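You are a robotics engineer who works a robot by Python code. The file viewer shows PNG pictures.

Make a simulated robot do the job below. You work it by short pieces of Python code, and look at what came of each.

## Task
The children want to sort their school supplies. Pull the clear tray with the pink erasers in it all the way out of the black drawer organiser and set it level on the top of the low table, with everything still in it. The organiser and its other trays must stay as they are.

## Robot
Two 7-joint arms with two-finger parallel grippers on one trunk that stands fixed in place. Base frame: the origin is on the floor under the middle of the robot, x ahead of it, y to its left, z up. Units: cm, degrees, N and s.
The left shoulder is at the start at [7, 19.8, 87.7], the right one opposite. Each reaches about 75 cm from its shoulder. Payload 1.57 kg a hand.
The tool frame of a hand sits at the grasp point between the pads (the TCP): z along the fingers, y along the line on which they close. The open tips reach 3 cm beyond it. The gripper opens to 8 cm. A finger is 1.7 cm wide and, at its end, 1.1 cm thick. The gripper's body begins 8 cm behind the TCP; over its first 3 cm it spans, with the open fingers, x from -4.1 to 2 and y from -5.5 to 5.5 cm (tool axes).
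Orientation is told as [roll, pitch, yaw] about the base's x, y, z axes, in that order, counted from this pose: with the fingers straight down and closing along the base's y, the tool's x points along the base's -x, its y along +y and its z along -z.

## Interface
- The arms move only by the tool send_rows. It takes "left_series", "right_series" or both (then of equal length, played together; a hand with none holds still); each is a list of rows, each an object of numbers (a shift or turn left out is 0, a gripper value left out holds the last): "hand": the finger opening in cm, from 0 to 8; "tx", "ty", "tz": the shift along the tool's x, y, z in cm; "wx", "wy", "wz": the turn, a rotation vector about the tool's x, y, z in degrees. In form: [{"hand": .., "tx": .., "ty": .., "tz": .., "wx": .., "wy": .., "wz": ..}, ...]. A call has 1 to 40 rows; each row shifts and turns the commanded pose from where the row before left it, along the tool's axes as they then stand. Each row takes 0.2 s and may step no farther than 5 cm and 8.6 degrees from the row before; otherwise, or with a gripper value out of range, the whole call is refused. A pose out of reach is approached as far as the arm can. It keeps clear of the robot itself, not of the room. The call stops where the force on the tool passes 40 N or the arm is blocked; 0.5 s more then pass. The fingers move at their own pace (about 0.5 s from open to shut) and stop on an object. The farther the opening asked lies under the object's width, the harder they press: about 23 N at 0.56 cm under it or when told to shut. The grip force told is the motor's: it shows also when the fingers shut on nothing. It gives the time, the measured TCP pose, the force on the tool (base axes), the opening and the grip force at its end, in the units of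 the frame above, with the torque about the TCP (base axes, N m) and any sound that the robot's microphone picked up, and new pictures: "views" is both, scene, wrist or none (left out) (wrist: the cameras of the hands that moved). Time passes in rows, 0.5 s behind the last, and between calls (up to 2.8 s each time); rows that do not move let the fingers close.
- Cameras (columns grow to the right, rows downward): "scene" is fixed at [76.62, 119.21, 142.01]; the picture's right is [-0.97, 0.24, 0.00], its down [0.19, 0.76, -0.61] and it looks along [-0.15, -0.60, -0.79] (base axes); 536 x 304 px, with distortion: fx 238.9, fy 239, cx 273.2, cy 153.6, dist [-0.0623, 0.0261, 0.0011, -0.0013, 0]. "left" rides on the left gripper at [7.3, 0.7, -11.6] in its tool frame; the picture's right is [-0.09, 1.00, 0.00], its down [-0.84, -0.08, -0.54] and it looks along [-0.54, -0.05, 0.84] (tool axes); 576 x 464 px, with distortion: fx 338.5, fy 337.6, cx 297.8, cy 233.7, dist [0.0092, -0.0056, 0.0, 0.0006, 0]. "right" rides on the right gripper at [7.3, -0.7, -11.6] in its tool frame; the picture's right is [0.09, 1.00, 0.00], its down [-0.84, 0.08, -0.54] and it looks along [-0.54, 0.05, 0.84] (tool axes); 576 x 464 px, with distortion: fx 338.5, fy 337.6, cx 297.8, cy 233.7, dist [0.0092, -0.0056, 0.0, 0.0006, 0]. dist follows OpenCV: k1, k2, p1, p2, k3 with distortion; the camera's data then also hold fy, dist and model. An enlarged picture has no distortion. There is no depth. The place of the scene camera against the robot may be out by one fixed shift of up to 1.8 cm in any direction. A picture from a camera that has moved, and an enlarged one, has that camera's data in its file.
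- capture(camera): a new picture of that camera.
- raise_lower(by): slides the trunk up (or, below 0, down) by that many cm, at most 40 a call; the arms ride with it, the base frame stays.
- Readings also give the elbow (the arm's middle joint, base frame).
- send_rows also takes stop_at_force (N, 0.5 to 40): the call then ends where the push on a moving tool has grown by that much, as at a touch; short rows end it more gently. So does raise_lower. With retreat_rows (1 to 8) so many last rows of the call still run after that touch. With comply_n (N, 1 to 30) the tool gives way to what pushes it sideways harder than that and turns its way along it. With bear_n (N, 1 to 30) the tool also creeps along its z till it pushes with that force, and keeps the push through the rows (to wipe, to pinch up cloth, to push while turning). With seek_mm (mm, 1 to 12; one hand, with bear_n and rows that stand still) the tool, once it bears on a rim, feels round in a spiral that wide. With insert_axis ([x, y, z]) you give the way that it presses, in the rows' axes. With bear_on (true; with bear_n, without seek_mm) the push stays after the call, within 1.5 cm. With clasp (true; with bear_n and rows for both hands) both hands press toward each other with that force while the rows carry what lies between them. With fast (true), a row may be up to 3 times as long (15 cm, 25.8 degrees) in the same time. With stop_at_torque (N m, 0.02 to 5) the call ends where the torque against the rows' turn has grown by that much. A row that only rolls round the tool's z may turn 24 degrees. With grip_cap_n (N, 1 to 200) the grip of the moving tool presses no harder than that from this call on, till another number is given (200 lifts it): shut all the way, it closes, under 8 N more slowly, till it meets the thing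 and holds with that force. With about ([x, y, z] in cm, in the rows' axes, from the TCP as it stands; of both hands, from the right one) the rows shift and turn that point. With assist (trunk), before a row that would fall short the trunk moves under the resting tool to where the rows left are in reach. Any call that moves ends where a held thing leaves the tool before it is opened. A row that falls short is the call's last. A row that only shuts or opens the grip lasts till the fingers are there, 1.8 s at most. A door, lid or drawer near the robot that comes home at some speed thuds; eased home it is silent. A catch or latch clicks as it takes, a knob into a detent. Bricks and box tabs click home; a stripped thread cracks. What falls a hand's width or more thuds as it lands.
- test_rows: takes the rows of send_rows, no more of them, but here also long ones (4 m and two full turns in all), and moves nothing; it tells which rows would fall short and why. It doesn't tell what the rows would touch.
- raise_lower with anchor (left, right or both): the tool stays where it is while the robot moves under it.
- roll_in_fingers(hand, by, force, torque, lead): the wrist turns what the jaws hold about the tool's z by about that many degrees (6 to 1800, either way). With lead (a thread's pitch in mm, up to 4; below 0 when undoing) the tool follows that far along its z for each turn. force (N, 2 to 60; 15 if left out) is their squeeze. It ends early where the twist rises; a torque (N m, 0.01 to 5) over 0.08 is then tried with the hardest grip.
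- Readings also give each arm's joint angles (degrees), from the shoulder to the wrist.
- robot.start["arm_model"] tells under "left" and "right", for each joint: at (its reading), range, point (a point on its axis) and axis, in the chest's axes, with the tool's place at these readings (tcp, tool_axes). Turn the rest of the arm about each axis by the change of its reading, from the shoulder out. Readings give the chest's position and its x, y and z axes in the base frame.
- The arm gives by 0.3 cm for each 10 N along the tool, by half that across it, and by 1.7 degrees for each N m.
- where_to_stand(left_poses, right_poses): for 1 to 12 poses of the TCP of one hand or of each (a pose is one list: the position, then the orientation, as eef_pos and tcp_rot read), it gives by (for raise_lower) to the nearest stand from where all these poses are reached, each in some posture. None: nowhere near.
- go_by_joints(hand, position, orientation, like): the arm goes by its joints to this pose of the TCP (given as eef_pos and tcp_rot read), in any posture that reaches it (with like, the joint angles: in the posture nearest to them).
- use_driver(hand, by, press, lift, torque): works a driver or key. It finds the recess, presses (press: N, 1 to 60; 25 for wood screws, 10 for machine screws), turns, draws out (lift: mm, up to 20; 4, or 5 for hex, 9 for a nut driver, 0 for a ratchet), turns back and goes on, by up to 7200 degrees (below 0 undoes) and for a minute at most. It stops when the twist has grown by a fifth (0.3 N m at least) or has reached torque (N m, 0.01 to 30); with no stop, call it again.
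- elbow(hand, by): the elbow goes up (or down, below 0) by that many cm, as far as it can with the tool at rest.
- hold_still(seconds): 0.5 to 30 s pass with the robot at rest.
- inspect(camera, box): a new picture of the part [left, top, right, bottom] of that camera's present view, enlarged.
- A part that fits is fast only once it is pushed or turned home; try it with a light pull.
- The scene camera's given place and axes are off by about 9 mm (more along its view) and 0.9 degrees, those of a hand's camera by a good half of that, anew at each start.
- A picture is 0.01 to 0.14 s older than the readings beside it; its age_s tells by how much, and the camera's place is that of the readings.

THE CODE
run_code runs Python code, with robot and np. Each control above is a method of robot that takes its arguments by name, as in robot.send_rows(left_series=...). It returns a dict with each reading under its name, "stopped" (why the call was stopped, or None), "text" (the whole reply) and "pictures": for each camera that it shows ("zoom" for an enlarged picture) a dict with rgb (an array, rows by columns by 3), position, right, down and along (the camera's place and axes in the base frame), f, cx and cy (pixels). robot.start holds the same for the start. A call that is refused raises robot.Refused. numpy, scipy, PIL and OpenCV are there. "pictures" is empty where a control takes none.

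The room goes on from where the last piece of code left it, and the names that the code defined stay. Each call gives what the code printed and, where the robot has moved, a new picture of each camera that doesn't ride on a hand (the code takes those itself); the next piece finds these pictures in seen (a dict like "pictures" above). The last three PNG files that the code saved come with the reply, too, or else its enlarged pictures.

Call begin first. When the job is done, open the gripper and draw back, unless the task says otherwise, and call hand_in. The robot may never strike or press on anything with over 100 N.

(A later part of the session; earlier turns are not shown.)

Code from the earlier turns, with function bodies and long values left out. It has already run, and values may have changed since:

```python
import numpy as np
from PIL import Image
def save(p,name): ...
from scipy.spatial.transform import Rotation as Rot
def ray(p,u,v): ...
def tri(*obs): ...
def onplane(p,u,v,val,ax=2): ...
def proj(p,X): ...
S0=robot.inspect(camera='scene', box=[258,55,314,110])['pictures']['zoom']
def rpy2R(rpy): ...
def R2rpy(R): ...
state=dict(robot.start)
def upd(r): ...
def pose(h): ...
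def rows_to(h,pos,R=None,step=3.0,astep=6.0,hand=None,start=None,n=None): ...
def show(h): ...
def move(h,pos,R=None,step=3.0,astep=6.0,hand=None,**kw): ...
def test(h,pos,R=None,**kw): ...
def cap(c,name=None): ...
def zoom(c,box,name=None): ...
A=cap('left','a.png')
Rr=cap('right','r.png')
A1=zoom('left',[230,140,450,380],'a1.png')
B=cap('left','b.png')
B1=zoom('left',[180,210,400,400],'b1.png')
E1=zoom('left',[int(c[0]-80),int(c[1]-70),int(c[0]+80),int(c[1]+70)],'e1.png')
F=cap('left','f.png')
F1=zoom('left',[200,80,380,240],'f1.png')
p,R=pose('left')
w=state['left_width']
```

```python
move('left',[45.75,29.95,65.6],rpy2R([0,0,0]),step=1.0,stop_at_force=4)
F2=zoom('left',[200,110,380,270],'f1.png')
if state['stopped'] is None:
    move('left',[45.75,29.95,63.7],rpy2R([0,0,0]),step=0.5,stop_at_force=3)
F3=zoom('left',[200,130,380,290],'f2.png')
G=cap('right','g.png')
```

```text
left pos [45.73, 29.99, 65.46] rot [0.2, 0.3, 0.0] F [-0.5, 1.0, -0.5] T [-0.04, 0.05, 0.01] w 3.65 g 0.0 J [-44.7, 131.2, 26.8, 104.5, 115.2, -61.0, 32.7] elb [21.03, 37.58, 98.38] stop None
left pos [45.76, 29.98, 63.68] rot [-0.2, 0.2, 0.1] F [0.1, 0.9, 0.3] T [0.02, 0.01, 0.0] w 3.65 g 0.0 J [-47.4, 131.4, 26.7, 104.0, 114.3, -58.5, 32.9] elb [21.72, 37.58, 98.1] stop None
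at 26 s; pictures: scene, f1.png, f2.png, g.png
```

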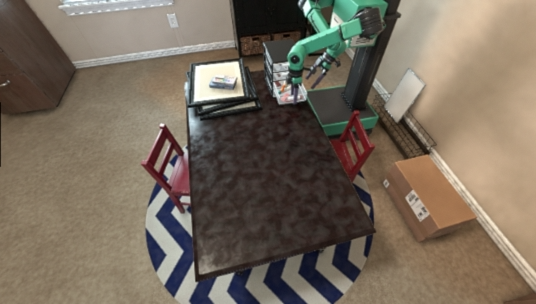

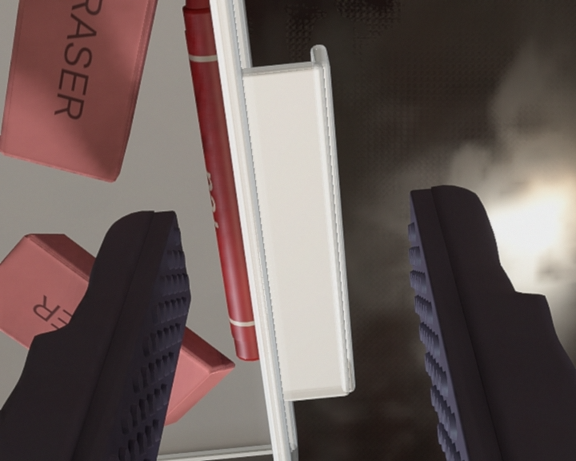

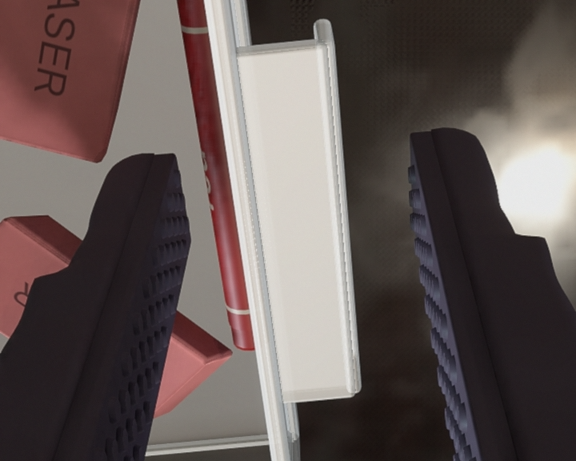

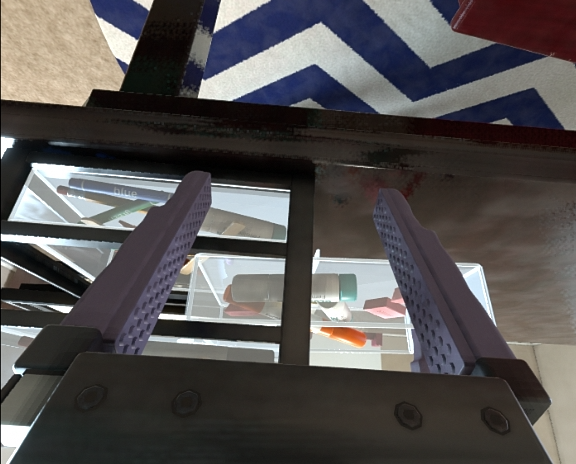

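```python
print('inner near',tri((F1,263,85),(F2,244,70),(F3,238,48),(E1,240,170)))
print('outer far',tri((F1,355,376),(F2,353,393),(F3,359,396),(E1,325,352)))
print('lip bottom',tri((F1,326,66),(F2,318,45),(F3,323,20),(E1,295,134)))
print('crayon end',tri((F1,262,358),(F2,246,359),(F3,243,349),(E1,237,294)))
print('eraser corner',tri((F1,149,191),(F2,117,181),(F3,98,162),(E1,134,189)))
r=upd(robot.hold_still(seconds=4));show('left')
F0=np.array(state['left_force']);T0=np.array(state['left_ft_torque'])
Gref=zoom('right',[170,220,510,370],'g1.png')
```

```text
inner near (array([42.66, 29.31, 62.51]), [0.07, 0.08, 0.12, 0.04])
outer far (array([48.55, 30.55, 62.71]), [0.07, 0.06, 0.1, 0.04])
lip bottom (array([42.65, 30.44, 61.58]), [0.08, 0.07, 0.11, 0.04])
crayon end (array([49.42, 28.34, 59.93]), [0.03, 0.08, 0.11, 0.1])
eraser corner (array([45.14, 26.46, 60.18]), [0.02, 0.11, 0.09, 0.07])
left pos [45.76, 29.99, 63.71] rot [-0.2, 0.2, 0.1] F [1.2, -0.3, -0.1] T [-0.01, 0.0, 0.01] w 3.65 g 0.1 J [-47.4, 131.4, 26.7, 104.1, 114.2, -58.6, 32.9] elb [21.72, 37.58, 98.1] stop None
at 30 s; pictures: scene, g1.png
```

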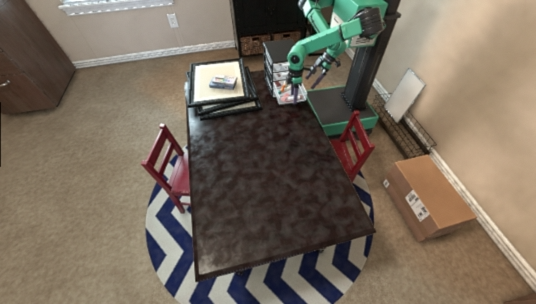

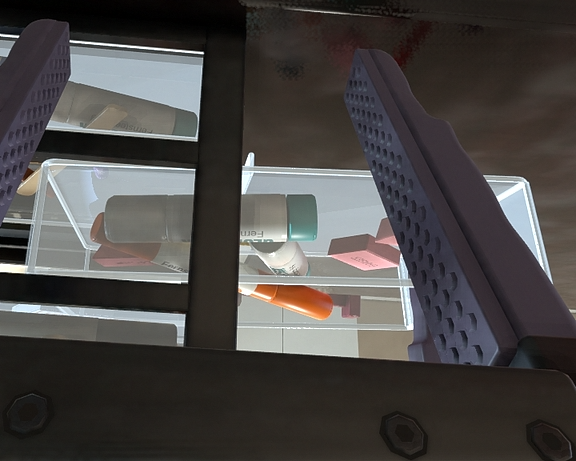

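```python
rows=[dict(tz=0.15,hand=3.0),dict(hand=2.6),dict(hand=2.2),dict(hand=1.8),dict(hand=1.4),dict(hand=1.0),dict(hand=0.5),dict(hand=0.0),dict(),dict(),dict(),dict()]
r=upd(robot.send_rows(left_series=rows));show('left');print(r['text'][-400:])
H1=zoom('left',[200,130,380,290],'f2.png')
G2=zoom('right',[170,220,510,370],'g1.png')
```

```text
left pos [45.74, 29.81, 63.56] rot [-0.9, -0.1, 0.0] F [-0.7, -0.4, 1.9] T [-0.29, 0.04, 0.0] w 1.53 g 21.4 J [-47.4, 130.9, 26.7, 104.2, 114.1, -58.0, 32.7] elb [21.41, 38.0, 97.89] stop None
[0.01, 0.02, 0.0]
right_width: 7.99
right_grasp_force: 0.1
right_joint angles: [100.4, -22.9, -109.2, 84.6, -108.6, 78.5, -67.6]
right_elbow: [28.43, -7.57, 90.77]
left joints allow a turn about the tool's z of: [210.0, -140.0]
trunk travel left (down, up): [-45.0, 49.0]
chest position: [-1.02, -1.01, 88.22]
chest axes: [[0.9999, -0.0001, 0.0116], [0.0, 0.9999, 0.0117], [-0.0116, -0.0117, 0.9999]]
at 33 s; pictures: scene, f2.png, g1.png
```

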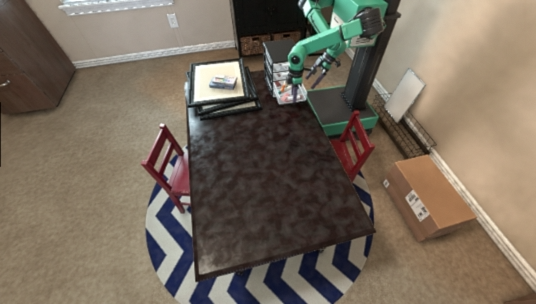

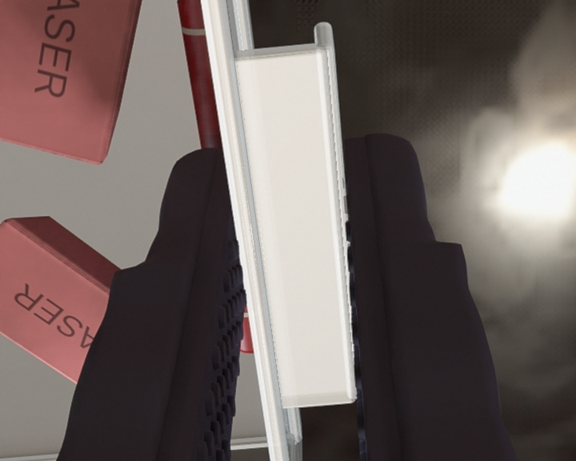

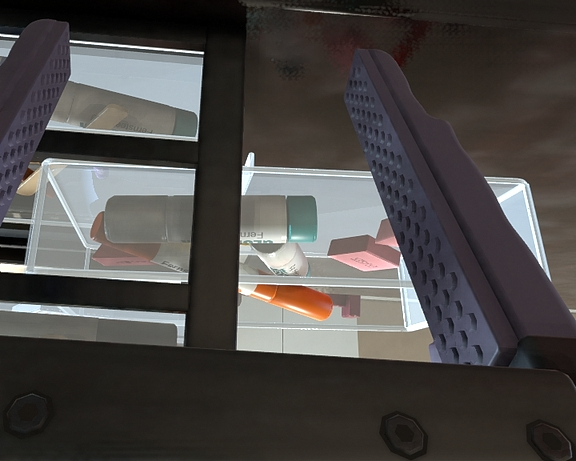

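```python
def rel(h,d=(0,0,0),w=(0,0,0),n=1,tail=0,hand=None,**kw):
    p,R=pose(h)
    R2=Rot.from_rotvec(np.radians(w)).as_matrix()@R
    rows=rows_to(h,p+np.array(d,float),R2,n=n,hand=hand)+[dict() for _ in range(tail)]
    r=upd(robot.send_rows(**{h+'_series':rows},**kw));show(h)
    for l in r['text'].split('\n'):
        if any(k in l.lower() for k in('sound','heard','thud','click','stop')): print('!!',l)
    return r
rel('left',(0,0,0.35),n=3,tail=6)
G3=zoom('right',[170,220,510,370],'g1.png')
rel('left',(0,2.0,0),n=8,tail=6,stop_at_force=4)
G4=zoom('right',[170,220,510,370],'g2.png')
```

```text
left pos [45.79, 29.74, 64.05] rot [-0.3, -0.2, 0.1] F [0.4, -0.2, 0.4] T [-0.02, -0.02, 0.01] w 1.52 g 21.6 J [-47.0, 131.2, 26.7, 104.5, 114.0, -58.4, 33.2] elb [21.43, 37.64, 98.23] stop None
left pos [45.79, 31.88, 63.96] rot [-0.5, -0.2, 0.0] F [0.0, -1.2, -0.1] T [-0.08, 0.0, -0.03] w 1.52 g 21.0 J [-46.7, 129.0, 25.8, 102.5, 113.9, -59.4, 29.7] elb [21.0, 38.58, 97.75] stop None
at 40 s; pictures: scene, g1.png, g2.png
```

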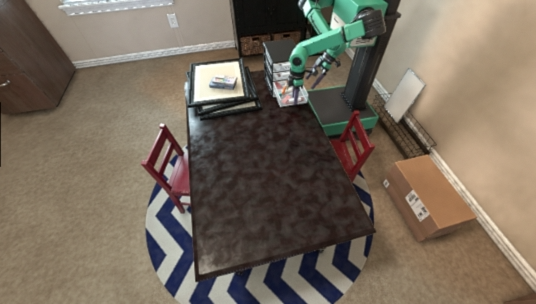

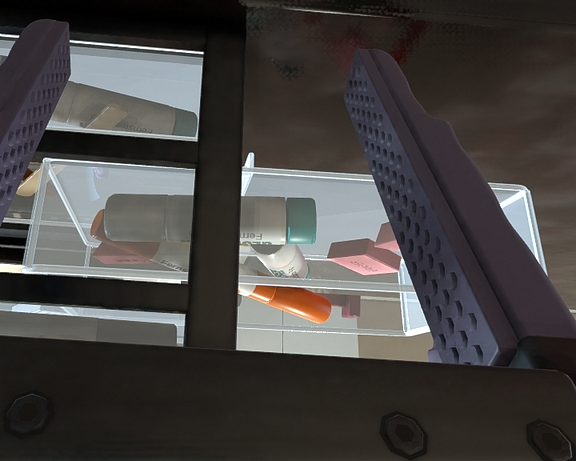

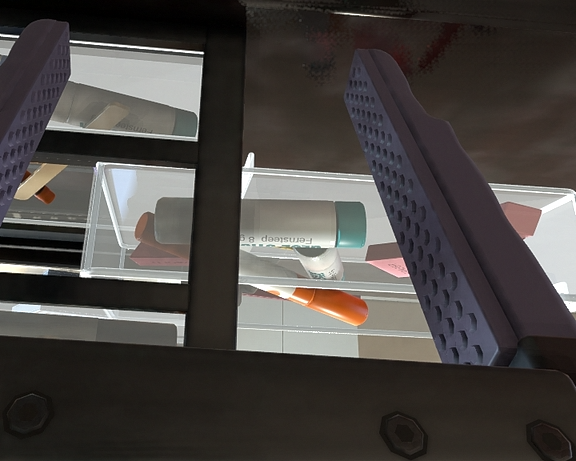

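```python
print(onplane(Gref,45,160,39.1,0),onplane(Gref,528,178,39.1,0))
print(onplane(G3,45,159,39.1,0),onplane(G3,528,186,39.1,0))
print(onplane(G4,97,163,39.1,0),onplane(G4,574,190,39.1,0))
rel('left',(0,0,0),w=(-0.7,0,0),n=2,tail=6)
rel('left',(0,2.5,0),n=10,tail=6,stop_at_force=3.5)
G5=zoom('right',[170,220,510,370],'g1.png')
H=cap('left','h.png')
```

```text
[39.1   9.98 59.25] [39.1  28.77 58.54]
[39.1   9.97 59.21] [39.1  28.71 58.88]
[39.1  11.91 59.22] [39.1  30.58 58.91]
left pos [45.8, 31.87, 64.01] rot [-0.6, -0.2, 0.0] F [-0.2, -0.6, -1.5] T [0.11, -0.02, 0.0] w 1.52 g 21.0 J [-46.6, 128.9, 25.8, 102.5, 114.1, -59.5, 29.5] elb [21.0, 38.58, 97.75] stop None
left pos [45.83, 34.32, 63.86] rot [-0.9, -0.2, 0.2] F [-0.9, 0.0, 0.0] T [-0.03, -0.04, 0.03] w 1.52 g 21.0 J [-46.7, 126.5, 25.1, 99.5, 114.2, -60.6, 25.1] elb [20.22, 39.17, 96.84] stop None
at 48 s; pictures: scene, g1.png, h.png
```

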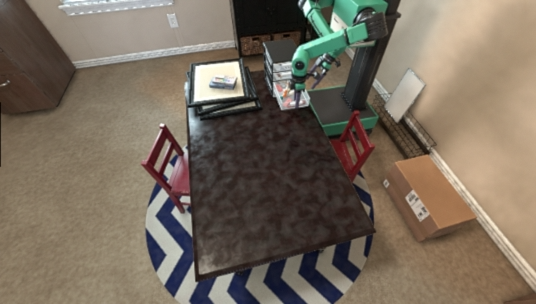

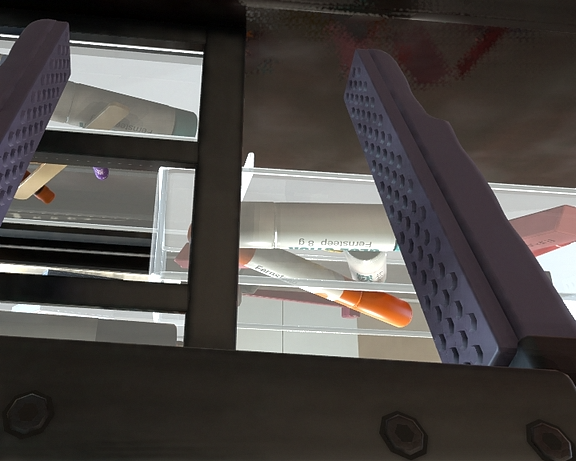

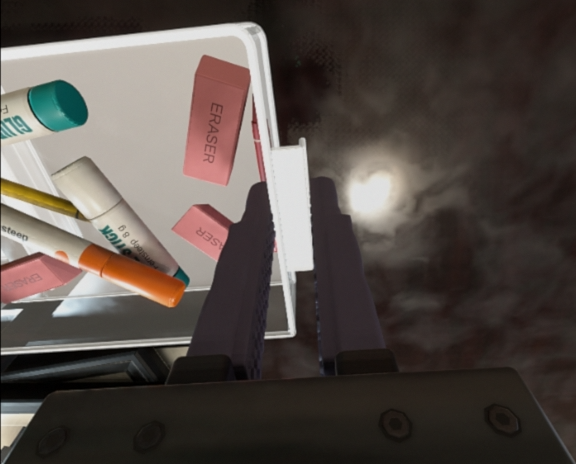

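```python
rel('left',(0,0,0.22),n=2,tail=12)
G6=zoom('right',[230,230,350,350],'g1.png')
r=upd(robot.hold_still(seconds=2));show('left')
G7=zoom('right',[170,220,510,370],'g2.png')
```

```text
left pos [45.76, 34.31, 64.16] rot [-0.6, -0.2, 0.1] F [0.1, 0.7, -1.0] T [0.2, 0.02, 0.02] w 1.52 g 20.9 J [-46.2, 126.5, 24.9, 99.8, 113.9, -60.8, 25.4] elb [20.18, 39.27, 97.25] stop None
left pos [45.76, 34.31, 64.16] rot [-0.6, -0.2, 0.1] F [0.1, 0.6, -2.0] T [0.19, -0.03, -0.03] w 1.52 g 20.9 J [-46.2, 126.5, 24.9, 99.8, 113.9, -60.8, 25.4] elb [20.18, 39.27, 97.25] stop None
at 53 s; pictures: scene, g1.png, g2.png
```

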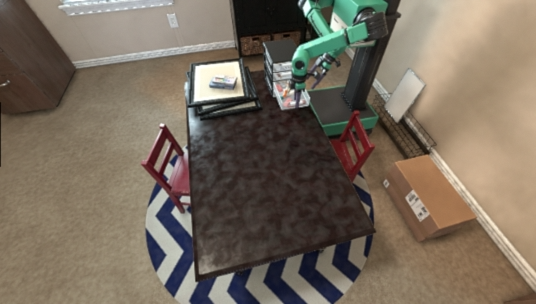

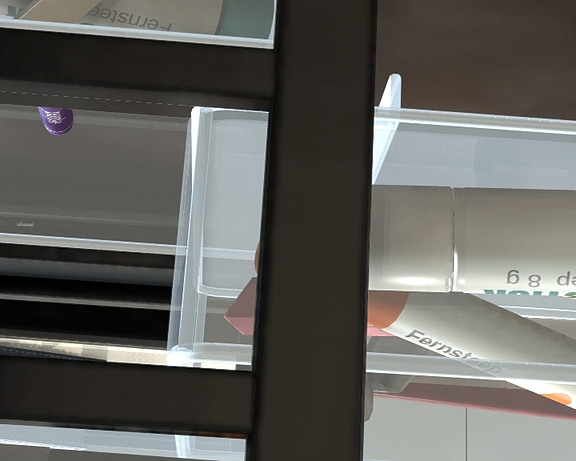

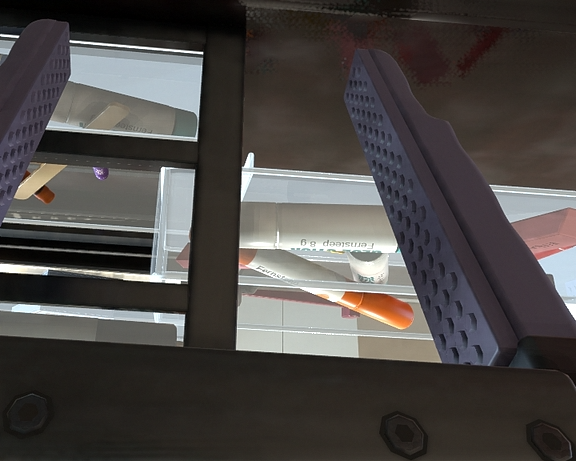

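```python
rel('left',(0,1.6,0.08),n=10,tail=8,stop_at_force=3)
G6=zoom('right',[230,230,350,350],'g1.png')
G7=zoom('right',[170,220,510,370],'g2.png')
```

```text
left pos [45.71, 36.09, 64.23] rot [-1.0, -0.1, 0.0] F [0.0, 0.1, -2.6] T [0.16, -0.03, -0.02] w 1.52 g 21.6 J [-46.4, 125.2, 24.8, 97.3, 114.5, -62.1, 22.1] elb [19.67, 39.42, 96.51] stop None
at 56 s; pictures: scene, g1.png, g2.png
```

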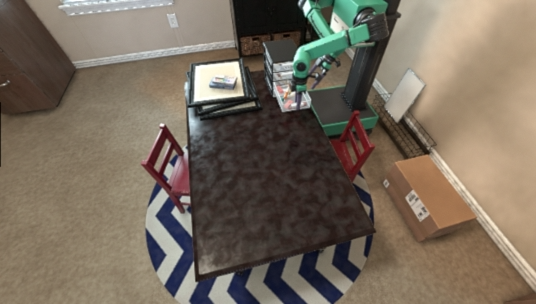

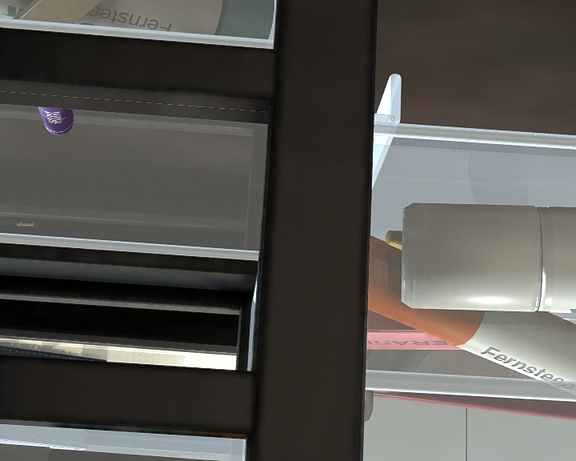

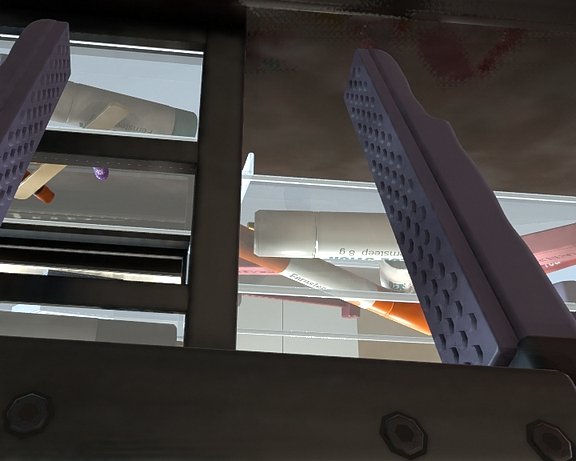

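```python
rel('left',(0,0.3,-0.1),n=3,stop_at_force=3)
if state['stopped'] is None:
    rel('left',(0,3.2,0.0),n=14,tail=8,stop_at_force=3)
G7=zoom('right',[170,220,510,370],'g2.png')
H=cap('left','h.png')
Sz=zoom('scene',[250,40,340,130],'s.png')
```

```text
left pos [45.72, 36.5, 64.11] rot [-1.0, -0.1, 0.0] F [0.4, -0.3, -1.9] T [0.18, 0.0, -0.03] w 1.52 g 21.2 J [-46.5, 124.8, 24.7, 97.0, 114.4, -62.0, 21.6] elb [19.83, 39.73, 96.24] stop None
left pos [45.96, 39.55, 64.13] rot [-1.0, -0.1, 0.0] F [0.4, -0.5, -2.3] T [0.16, 0.02, -0.02] w 1.52 g 21.3 J [-48.0, 123.1, 24.9, 91.5, 115.1, -63.6, 15.6] elb [19.44, 40.11, 95.56] stop None
at 62 s; pictures: scene, g2.png, h.png, s.png
```

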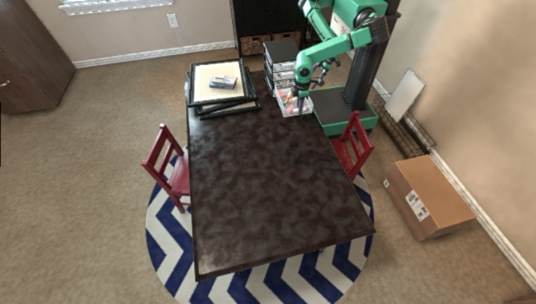

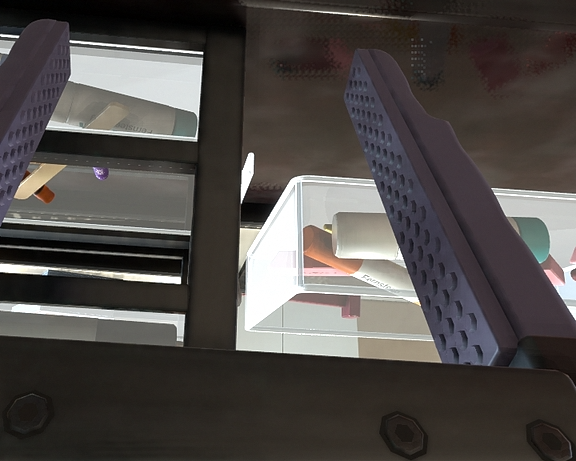

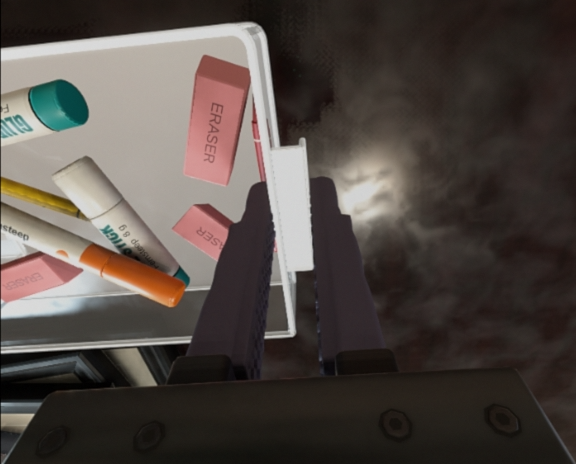

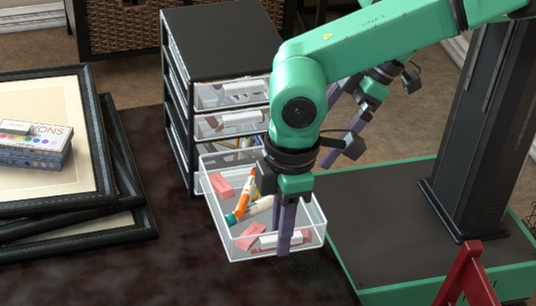

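```python
print(onplane(G7,297,177,39.35,0),onplane(G7,575,194,39.35,0))
p,R=pose('left')
print(robot.test_rows(left_series=rows_to('left',[48.5,49,64.1],R)+rows_to('left',[48.5,49,56.5],R,start=(np.array([48.5,49,64.1]),R)))['text'])
rel('left',(0,3.0,0),n=6,stop_at_force=5)
rel('left',(2.5,6.4,0),n=14,stop_at_force=5)
rel('left',(0,0,-4.8),w=(0.4,0,0),n=12,tail=6,stop_at_force=4)
H=cap('left','h.png')
G=cap('right','g.png')
Sz=zoom('scene',[250,55,340,145],'s.png')
```

```text
[39.35 19.57 59.1 ] [39.35 30.78 58.97]
left hand would fall short: row 6, 7 (row 6: joint 1 at its end (1 is at the shoulder); short by 0.4 cm and 0.0 degrees; another posture of the arm reaches the last pose; with assist the robot looks for a place from which the rows are in reach)
left pos [45.81, 42.53, 64.11] rot [-1.0, -0.1, 0.0] F [-0.7, 0.0, -0.9] T [0.19, -0.01, -0.02] w 1.52 g 21.3 J [-49.6, 121.6, 25.4, 86.1, 115.9, -65.0, 9.9] elb [19.51, 40.3, 94.95] stop None
left pos [48.21, 48.85, 64.13] rot [-0.7, -0.1, 0.0] F [-0.1, 0.0, -1.2] T [0.17, 0.02, 0.01] w 1.52 g 21.3 J [-66.5, 127.9, 35.6, 57.9, 124.0, -70.3, -7.7] elb [23.18, 38.49, 92.28] stop None
left pos [47.97, 48.71, 59.43] rot [0.2, -1.4, 0.1] F [0.0, 0.6, -2.9] T [0.19, -0.01, 0.04] w 1.52 g 20.8 J [-68.8, 133.0, 23.9, 57.9, 134.8, -59.3, -10.4] elb [24.7, 37.36, 91.92] stop None
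at 71 s; pictures: scene, h.png, g.png, s.png
```

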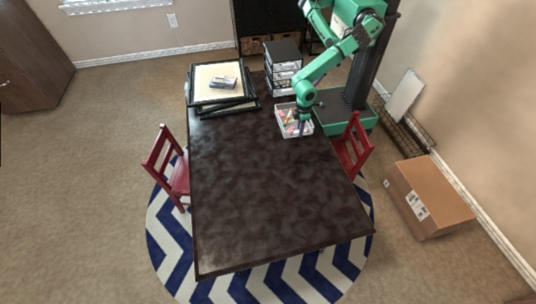

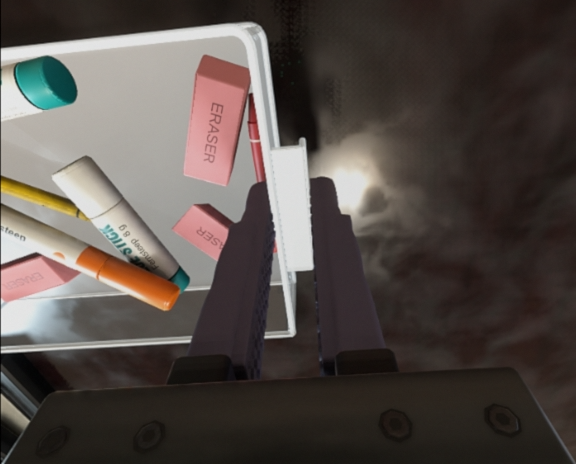

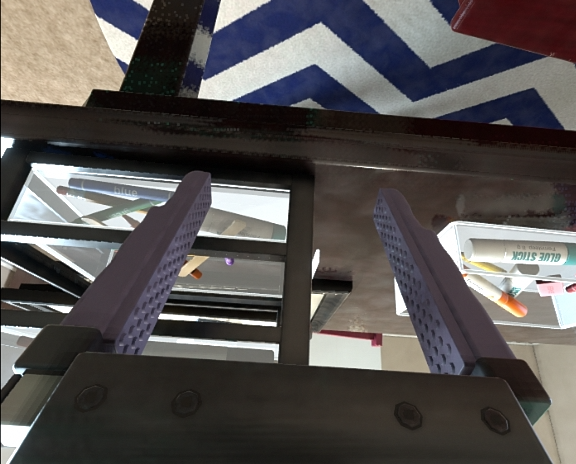

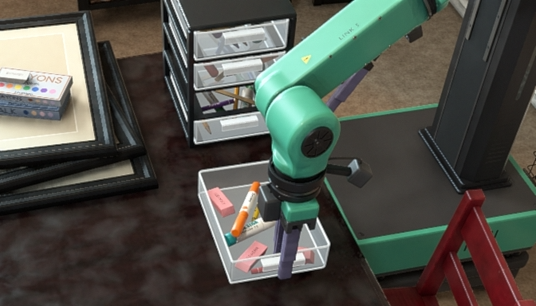

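```python
p,R=pose('left')
for d in ([-1.0,-4,0],[-1.5,-4.5,0],[-2,-5,0]):
    rows=rows_to('left',p+d,R,n=8)+rows_to('left',p+d+[0,0,-3],R,start=(p+d,R),n=6)
    print(d,robot.test_rows(left_series=rows)['text'])
print(robot.where_to_stand(left_poses=[[47,45,56.5,0,0,0]])['text'])
```

```text
[-1.0, -4, 0] every row is in reach
[-1.5, -4.5, 0] every row is in reach
[-2, -5, 0] every row is in reach
by: -10.0
at 71 s; pictures: scene
```

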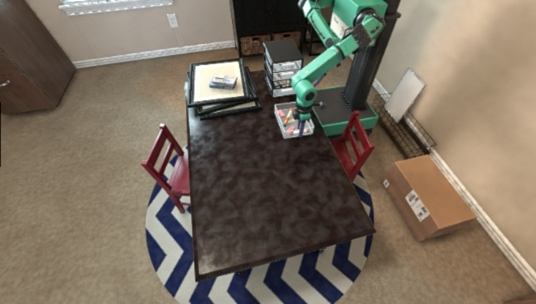

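```python
rel('left',(-1.5,-4,0.2),n=10,tail=4,stop_at_force=4)
G=cap('right','g.png')
G8=zoom('right',[400,190,576,330],'g2.png')
```

```text
left pos [46.7, 44.91, 59.6] rot [-0.4, 0.0, 0.2] F [0.3, 0.4, -2.5] T [0.12, -0.03, 0.02] w 1.52 g 21.4 J [-59.5, 130.7, 20.4, 73.9, 128.6, -56.9, 0.1] elb [23.25, 38.31, 93.96] stop None
at 74 s; pictures: scene, g.png, g2.png
```

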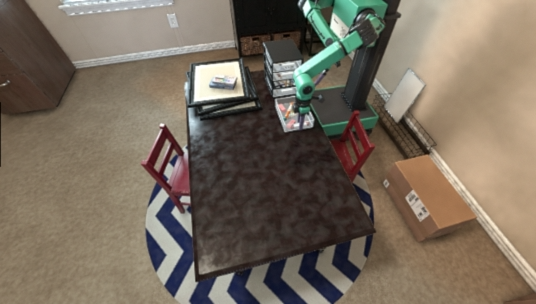

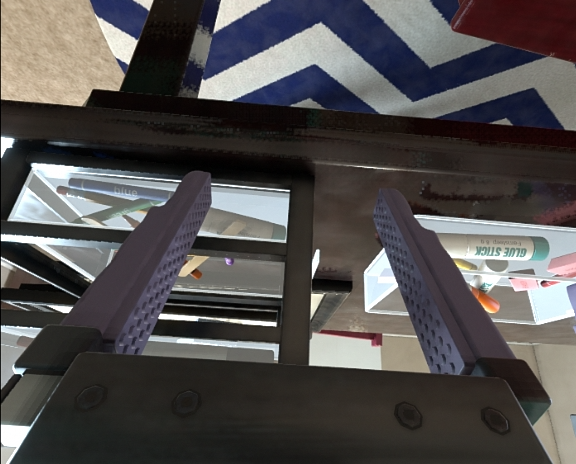

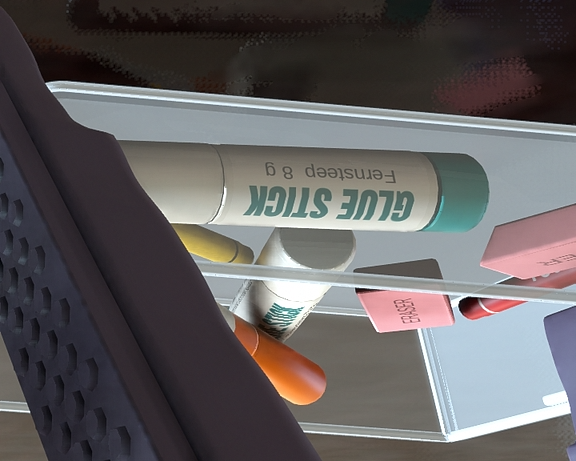

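```python
print(onplane(G8,55,82,40.1,0),onplane(G8,575,126,40.1,0))
rel('left',(0,0,-1.4),n=7,tail=4,stop_at_force=3)
for i in range(10):
    if state['stopped'] is not None: break
    rel('left',(0,0,-0.2),n=2,tail=6,stop_at_force=4)
    if state['left_force'][2]>0.8 or state['left_ft_torque'][0]<0.03: break
G8=zoom('right',[400,190,576,330],'g2.png')
```

```text
[40.1  25.15 54.55] [40.1  37.49 54.61]
left pos [46.87, 44.86, 58.35] rot [-0.5, -0.1, 0.2] F [0.2, 0.5, -0.9] T [0.07, -0.03, 0.05] w 1.52 g 21.4 J [-62.5, 130.9, 21.7, 72.6, 128.6, -55.6, -0.3] elb [23.43, 37.75, 93.5] stop stopped in row 8 (left hand): the force on the tool changed by as much as was asked; the commanded pose now lies on the row's line, as far along as the tool got
!! stopped in row 8 (left hand): the force on the tool changed by as much as was asked; the commanded pose now lies on the row's line, as far along as the tool got
at 76 s; pictures: scene, g2.png
```

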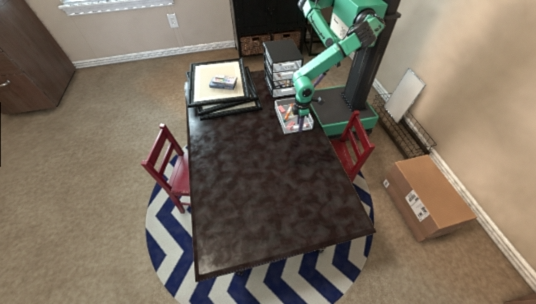

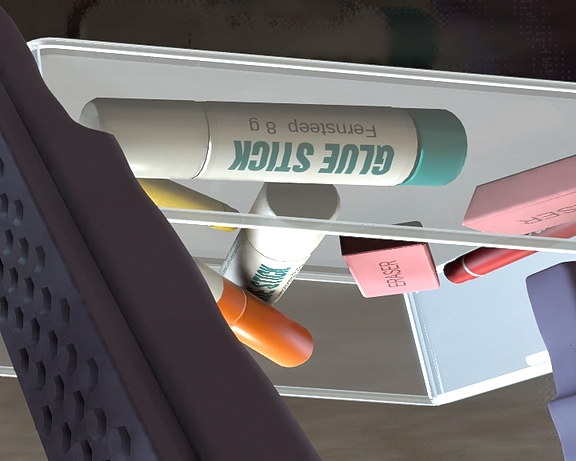

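```python
upd(robot.hold_still(seconds=2));show('left')
print(onplane(G8,38,39,40.25,0),onplane(G8,575,83,40.25,0))
rel('left',(0,0,-0.15),n=2,tail=10)
G9=zoom('right',[400,190,576,330],'g2.png')
```

```text
left pos [46.87, 44.85, 58.35] rot [-0.5, -0.1, 0.2] F [0.0, 0.0, -1.2] T [0.12, -0.08, 0.0] w 1.52 g 21.4 J [-62.5, 130.9, 21.7, 72.6, 128.6, -55.6, -0.2] elb [23.43, 37.75, 93.5] stop None
[40.25 24.94 53.35] [40.25 38.02 53.34]
left pos [46.88, 44.85, 58.35] rot [-0.5, -0.2, 0.1] F [-0.5, 0.8, 0.4] T [0.11, -0.07, 0.02] w 1.52 g 21.1 J [-62.6, 130.9, 21.9, 72.4, 128.7, -55.6, -0.3] elb [23.43, 37.75, 93.5] stop None
at 81 s; pictures: scene, g2.png
```

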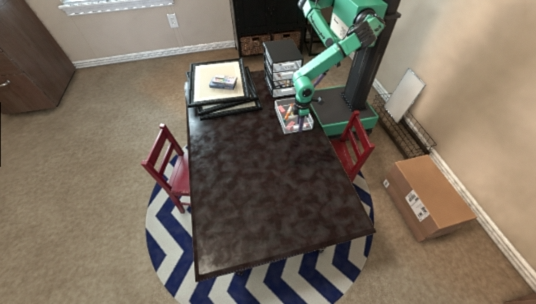

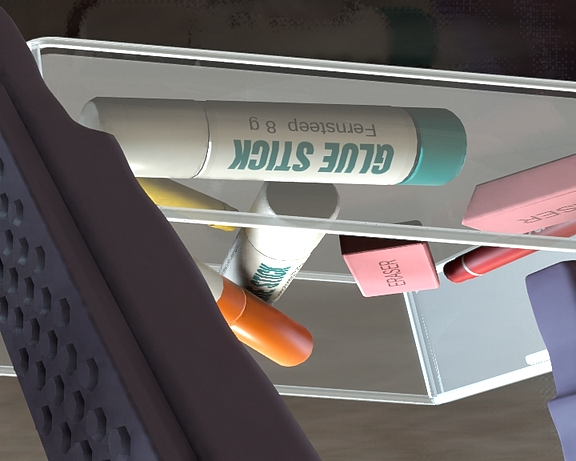

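```python
rows=[dict(hand=1.2),dict(hand=1.5),dict(hand=1.9),dict(hand=2.3),dict(hand=2.7),dict(hand=3.2),dict(),dict(),dict(),dict()]
r=upd(robot.send_rows(left_series=rows));show('left')
H1=zoom('left',[180,110,400,300],'f2.png')
if state['left_width']>3.0:
    rel('left',(0,0,3.5),n=8,stop_at_force=3)
    if state['stopped'] is None:
        rel('left',(0,0,10),n=5)
H=cap('left','h.png')
G9=zoom('right',[400,190,576,330],'g2.png')
```

```text
left pos [46.89, 44.62, 58.15] rot [-0.4, -0.5, 0.3] F [-0.8, -0.1, 1.2] T [-0.01, -0.03, -0.02] w 3.24 g 0.1 J [-62.4, 130.8, 21.5, 73.1, 128.3, -54.9, 0.3] elb [23.61, 38.12, 93.09] stop None
left pos [46.91, 44.86, 61.68] rot [-0.7, 0.1, 0.3] F [0.3, 1.0, 0.2] T [-0.03, -0.01, 0.0] w 3.24 g 0.0 J [-56.2, 129.9, 20.6, 74.5, 128.0, -60.0, 0.4] elb [22.29, 38.47, 94.39] stop None
left pos [46.98, 44.87, 71.77] rot [-0.6, 0.0, 0.3] F [0.1, 0.7, -0.5] T [0.01, 0.0, -0.02] w 3.24 g 0.0 J [-41.3, 130.5, 18.8, 74.8, 129.2, -73.2, 0.1] elb [20.1, 38.21, 98.6] stop None
at 87 s; pictures: scene, f2.png, h.png, g2.png
```

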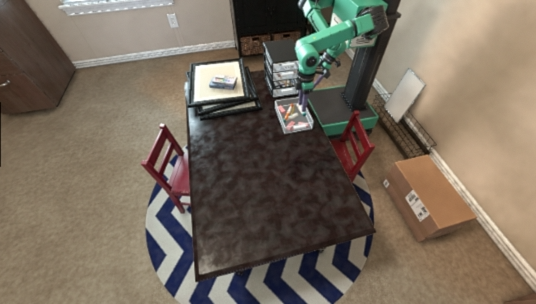

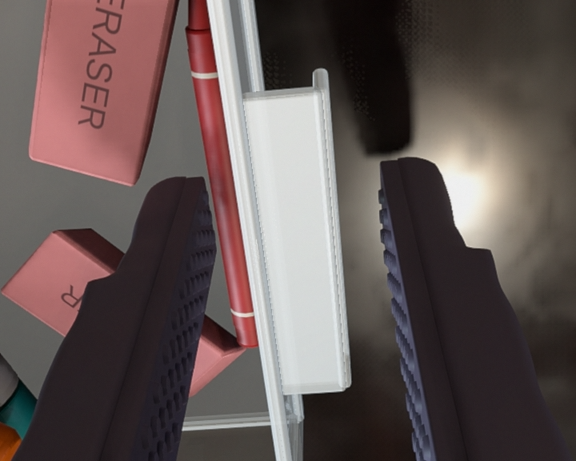

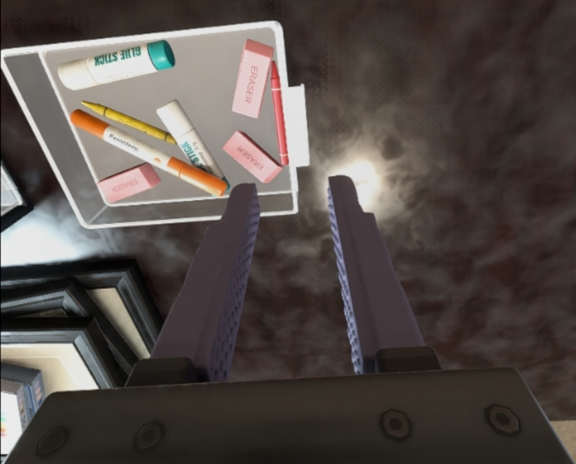

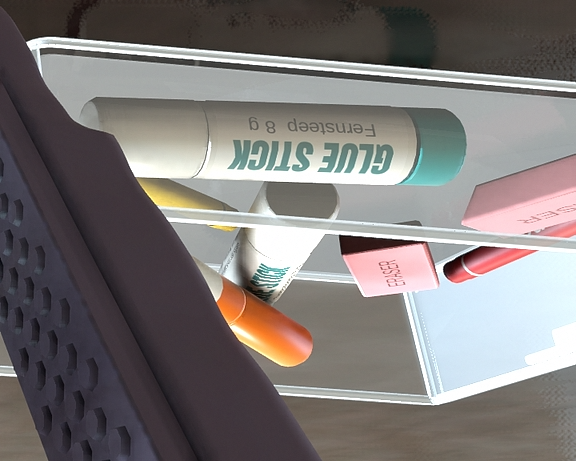

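```python
Gend=zoom('right',[170,220,510,370])
move('left',[44,44,84],rpy2R([0,0,0]),hand=8)
move('left',[32,42,85],rpy2R([0,0,0]))
for P,rp in (([30,9,63],[0,-30,0]),([28,6,70],[0,-28,0]),([28,4,86],[0,-20,0])):
    t=test('right',P,rpy2R(rp))
    if 'every row is in reach' in t['text']: move('right',P,rpy2R(rp),stop_at_force=8)
S1=zoom('scene',[258,55,314,110])
Image.fromarray(np.vstack([S0['rgb'],S1['rgb']])).save('cmp.png')
S2=zoom('scene',[250,35,340,145],'s.png')
Rr2=cap('right','r.png')
```

```text
left pos [43.98, 44.06, 83.93] rot [-0.1, -0.2, -0.1] F [0.7, 0.0, -0.2] T [0.01, 0.02, -0.01] w 8.0 g 0.0 J [-24.1, 131.7, 18.7, 75.4, 129.9, -90.0, 0.9] elb [16.64, 37.89, 102.31] stop None
left pos [31.91, 41.76, 85.17] rot [0.3, 0.1, -0.1] F [-0.2, -0.4, -0.6] T [-0.01, -0.02, -0.04] w 8.0 g 0.0 J [24.0, 124.2, -9.4, 110.2, 126.0, -95.6, 11.5] elb [3.86, 40.71, 101.25] stop None
every row is in reach
right pos [30.0, 8.97, 63.16] rot [0.3, -30.0, 0.0] F [0.0, -0.1, 0.1] T [-0.02, -0.01, 0.02] w 7.99 g 0.0 J [102.5, -6.8, -105.4, 105.0, -109.7, 82.3, -64.8] elb [31.12, -14.04, 92.29] stop None
every row is in reach
right pos [27.96, 6.02, 69.91] rot [-0.3, -28.0, -0.1] F [-0.5, 0.6, 0.5] T [-0.03, -0.01, 0.0] w 7.99 g 0.2 J [109.3, 2.1, -95.8, 114.1, -99.4, 88.7, -67.6] elb [31.15, -18.03, 95.87] stop None
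every row is in reach
right pos [27.97, 4.11, 86.17] rot [-0.2, -20.0, 0.6] F [0.6, -0.7, -0.2] T [-0.03, -0.01, 0.02] w 7.99 g 0.0 J [122.1, 12.4, -79.1, 102.0, -74.7, 101.0, -88.5] elb [27.92, -22.34, 101.24] stop None
at 105 s; pictures: scene, cmp.png, s.png, r.png
```

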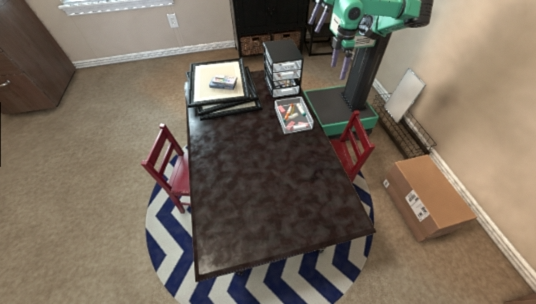

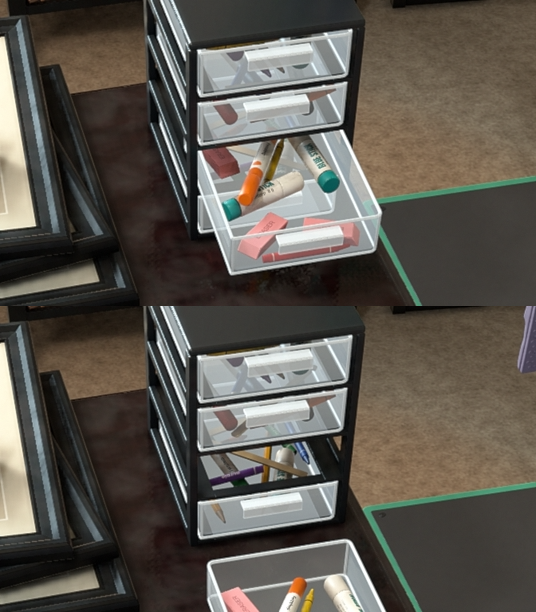

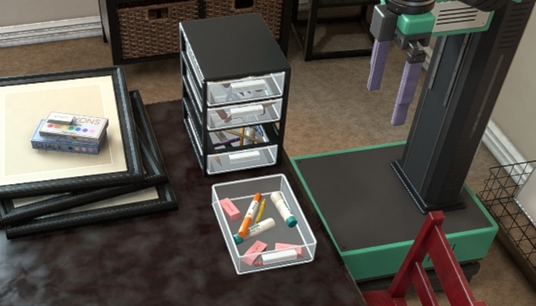

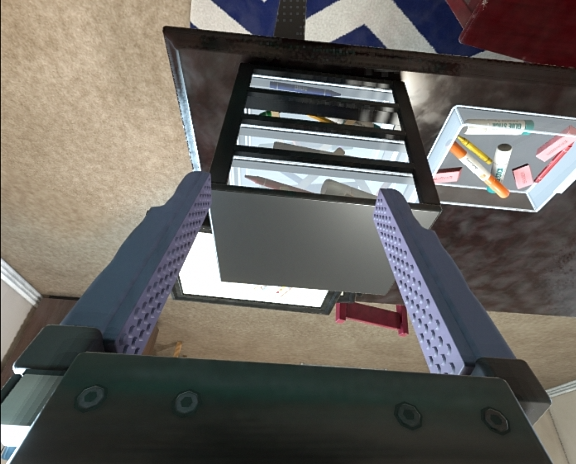

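Request:
hand_in()

```text
Handed in.
```

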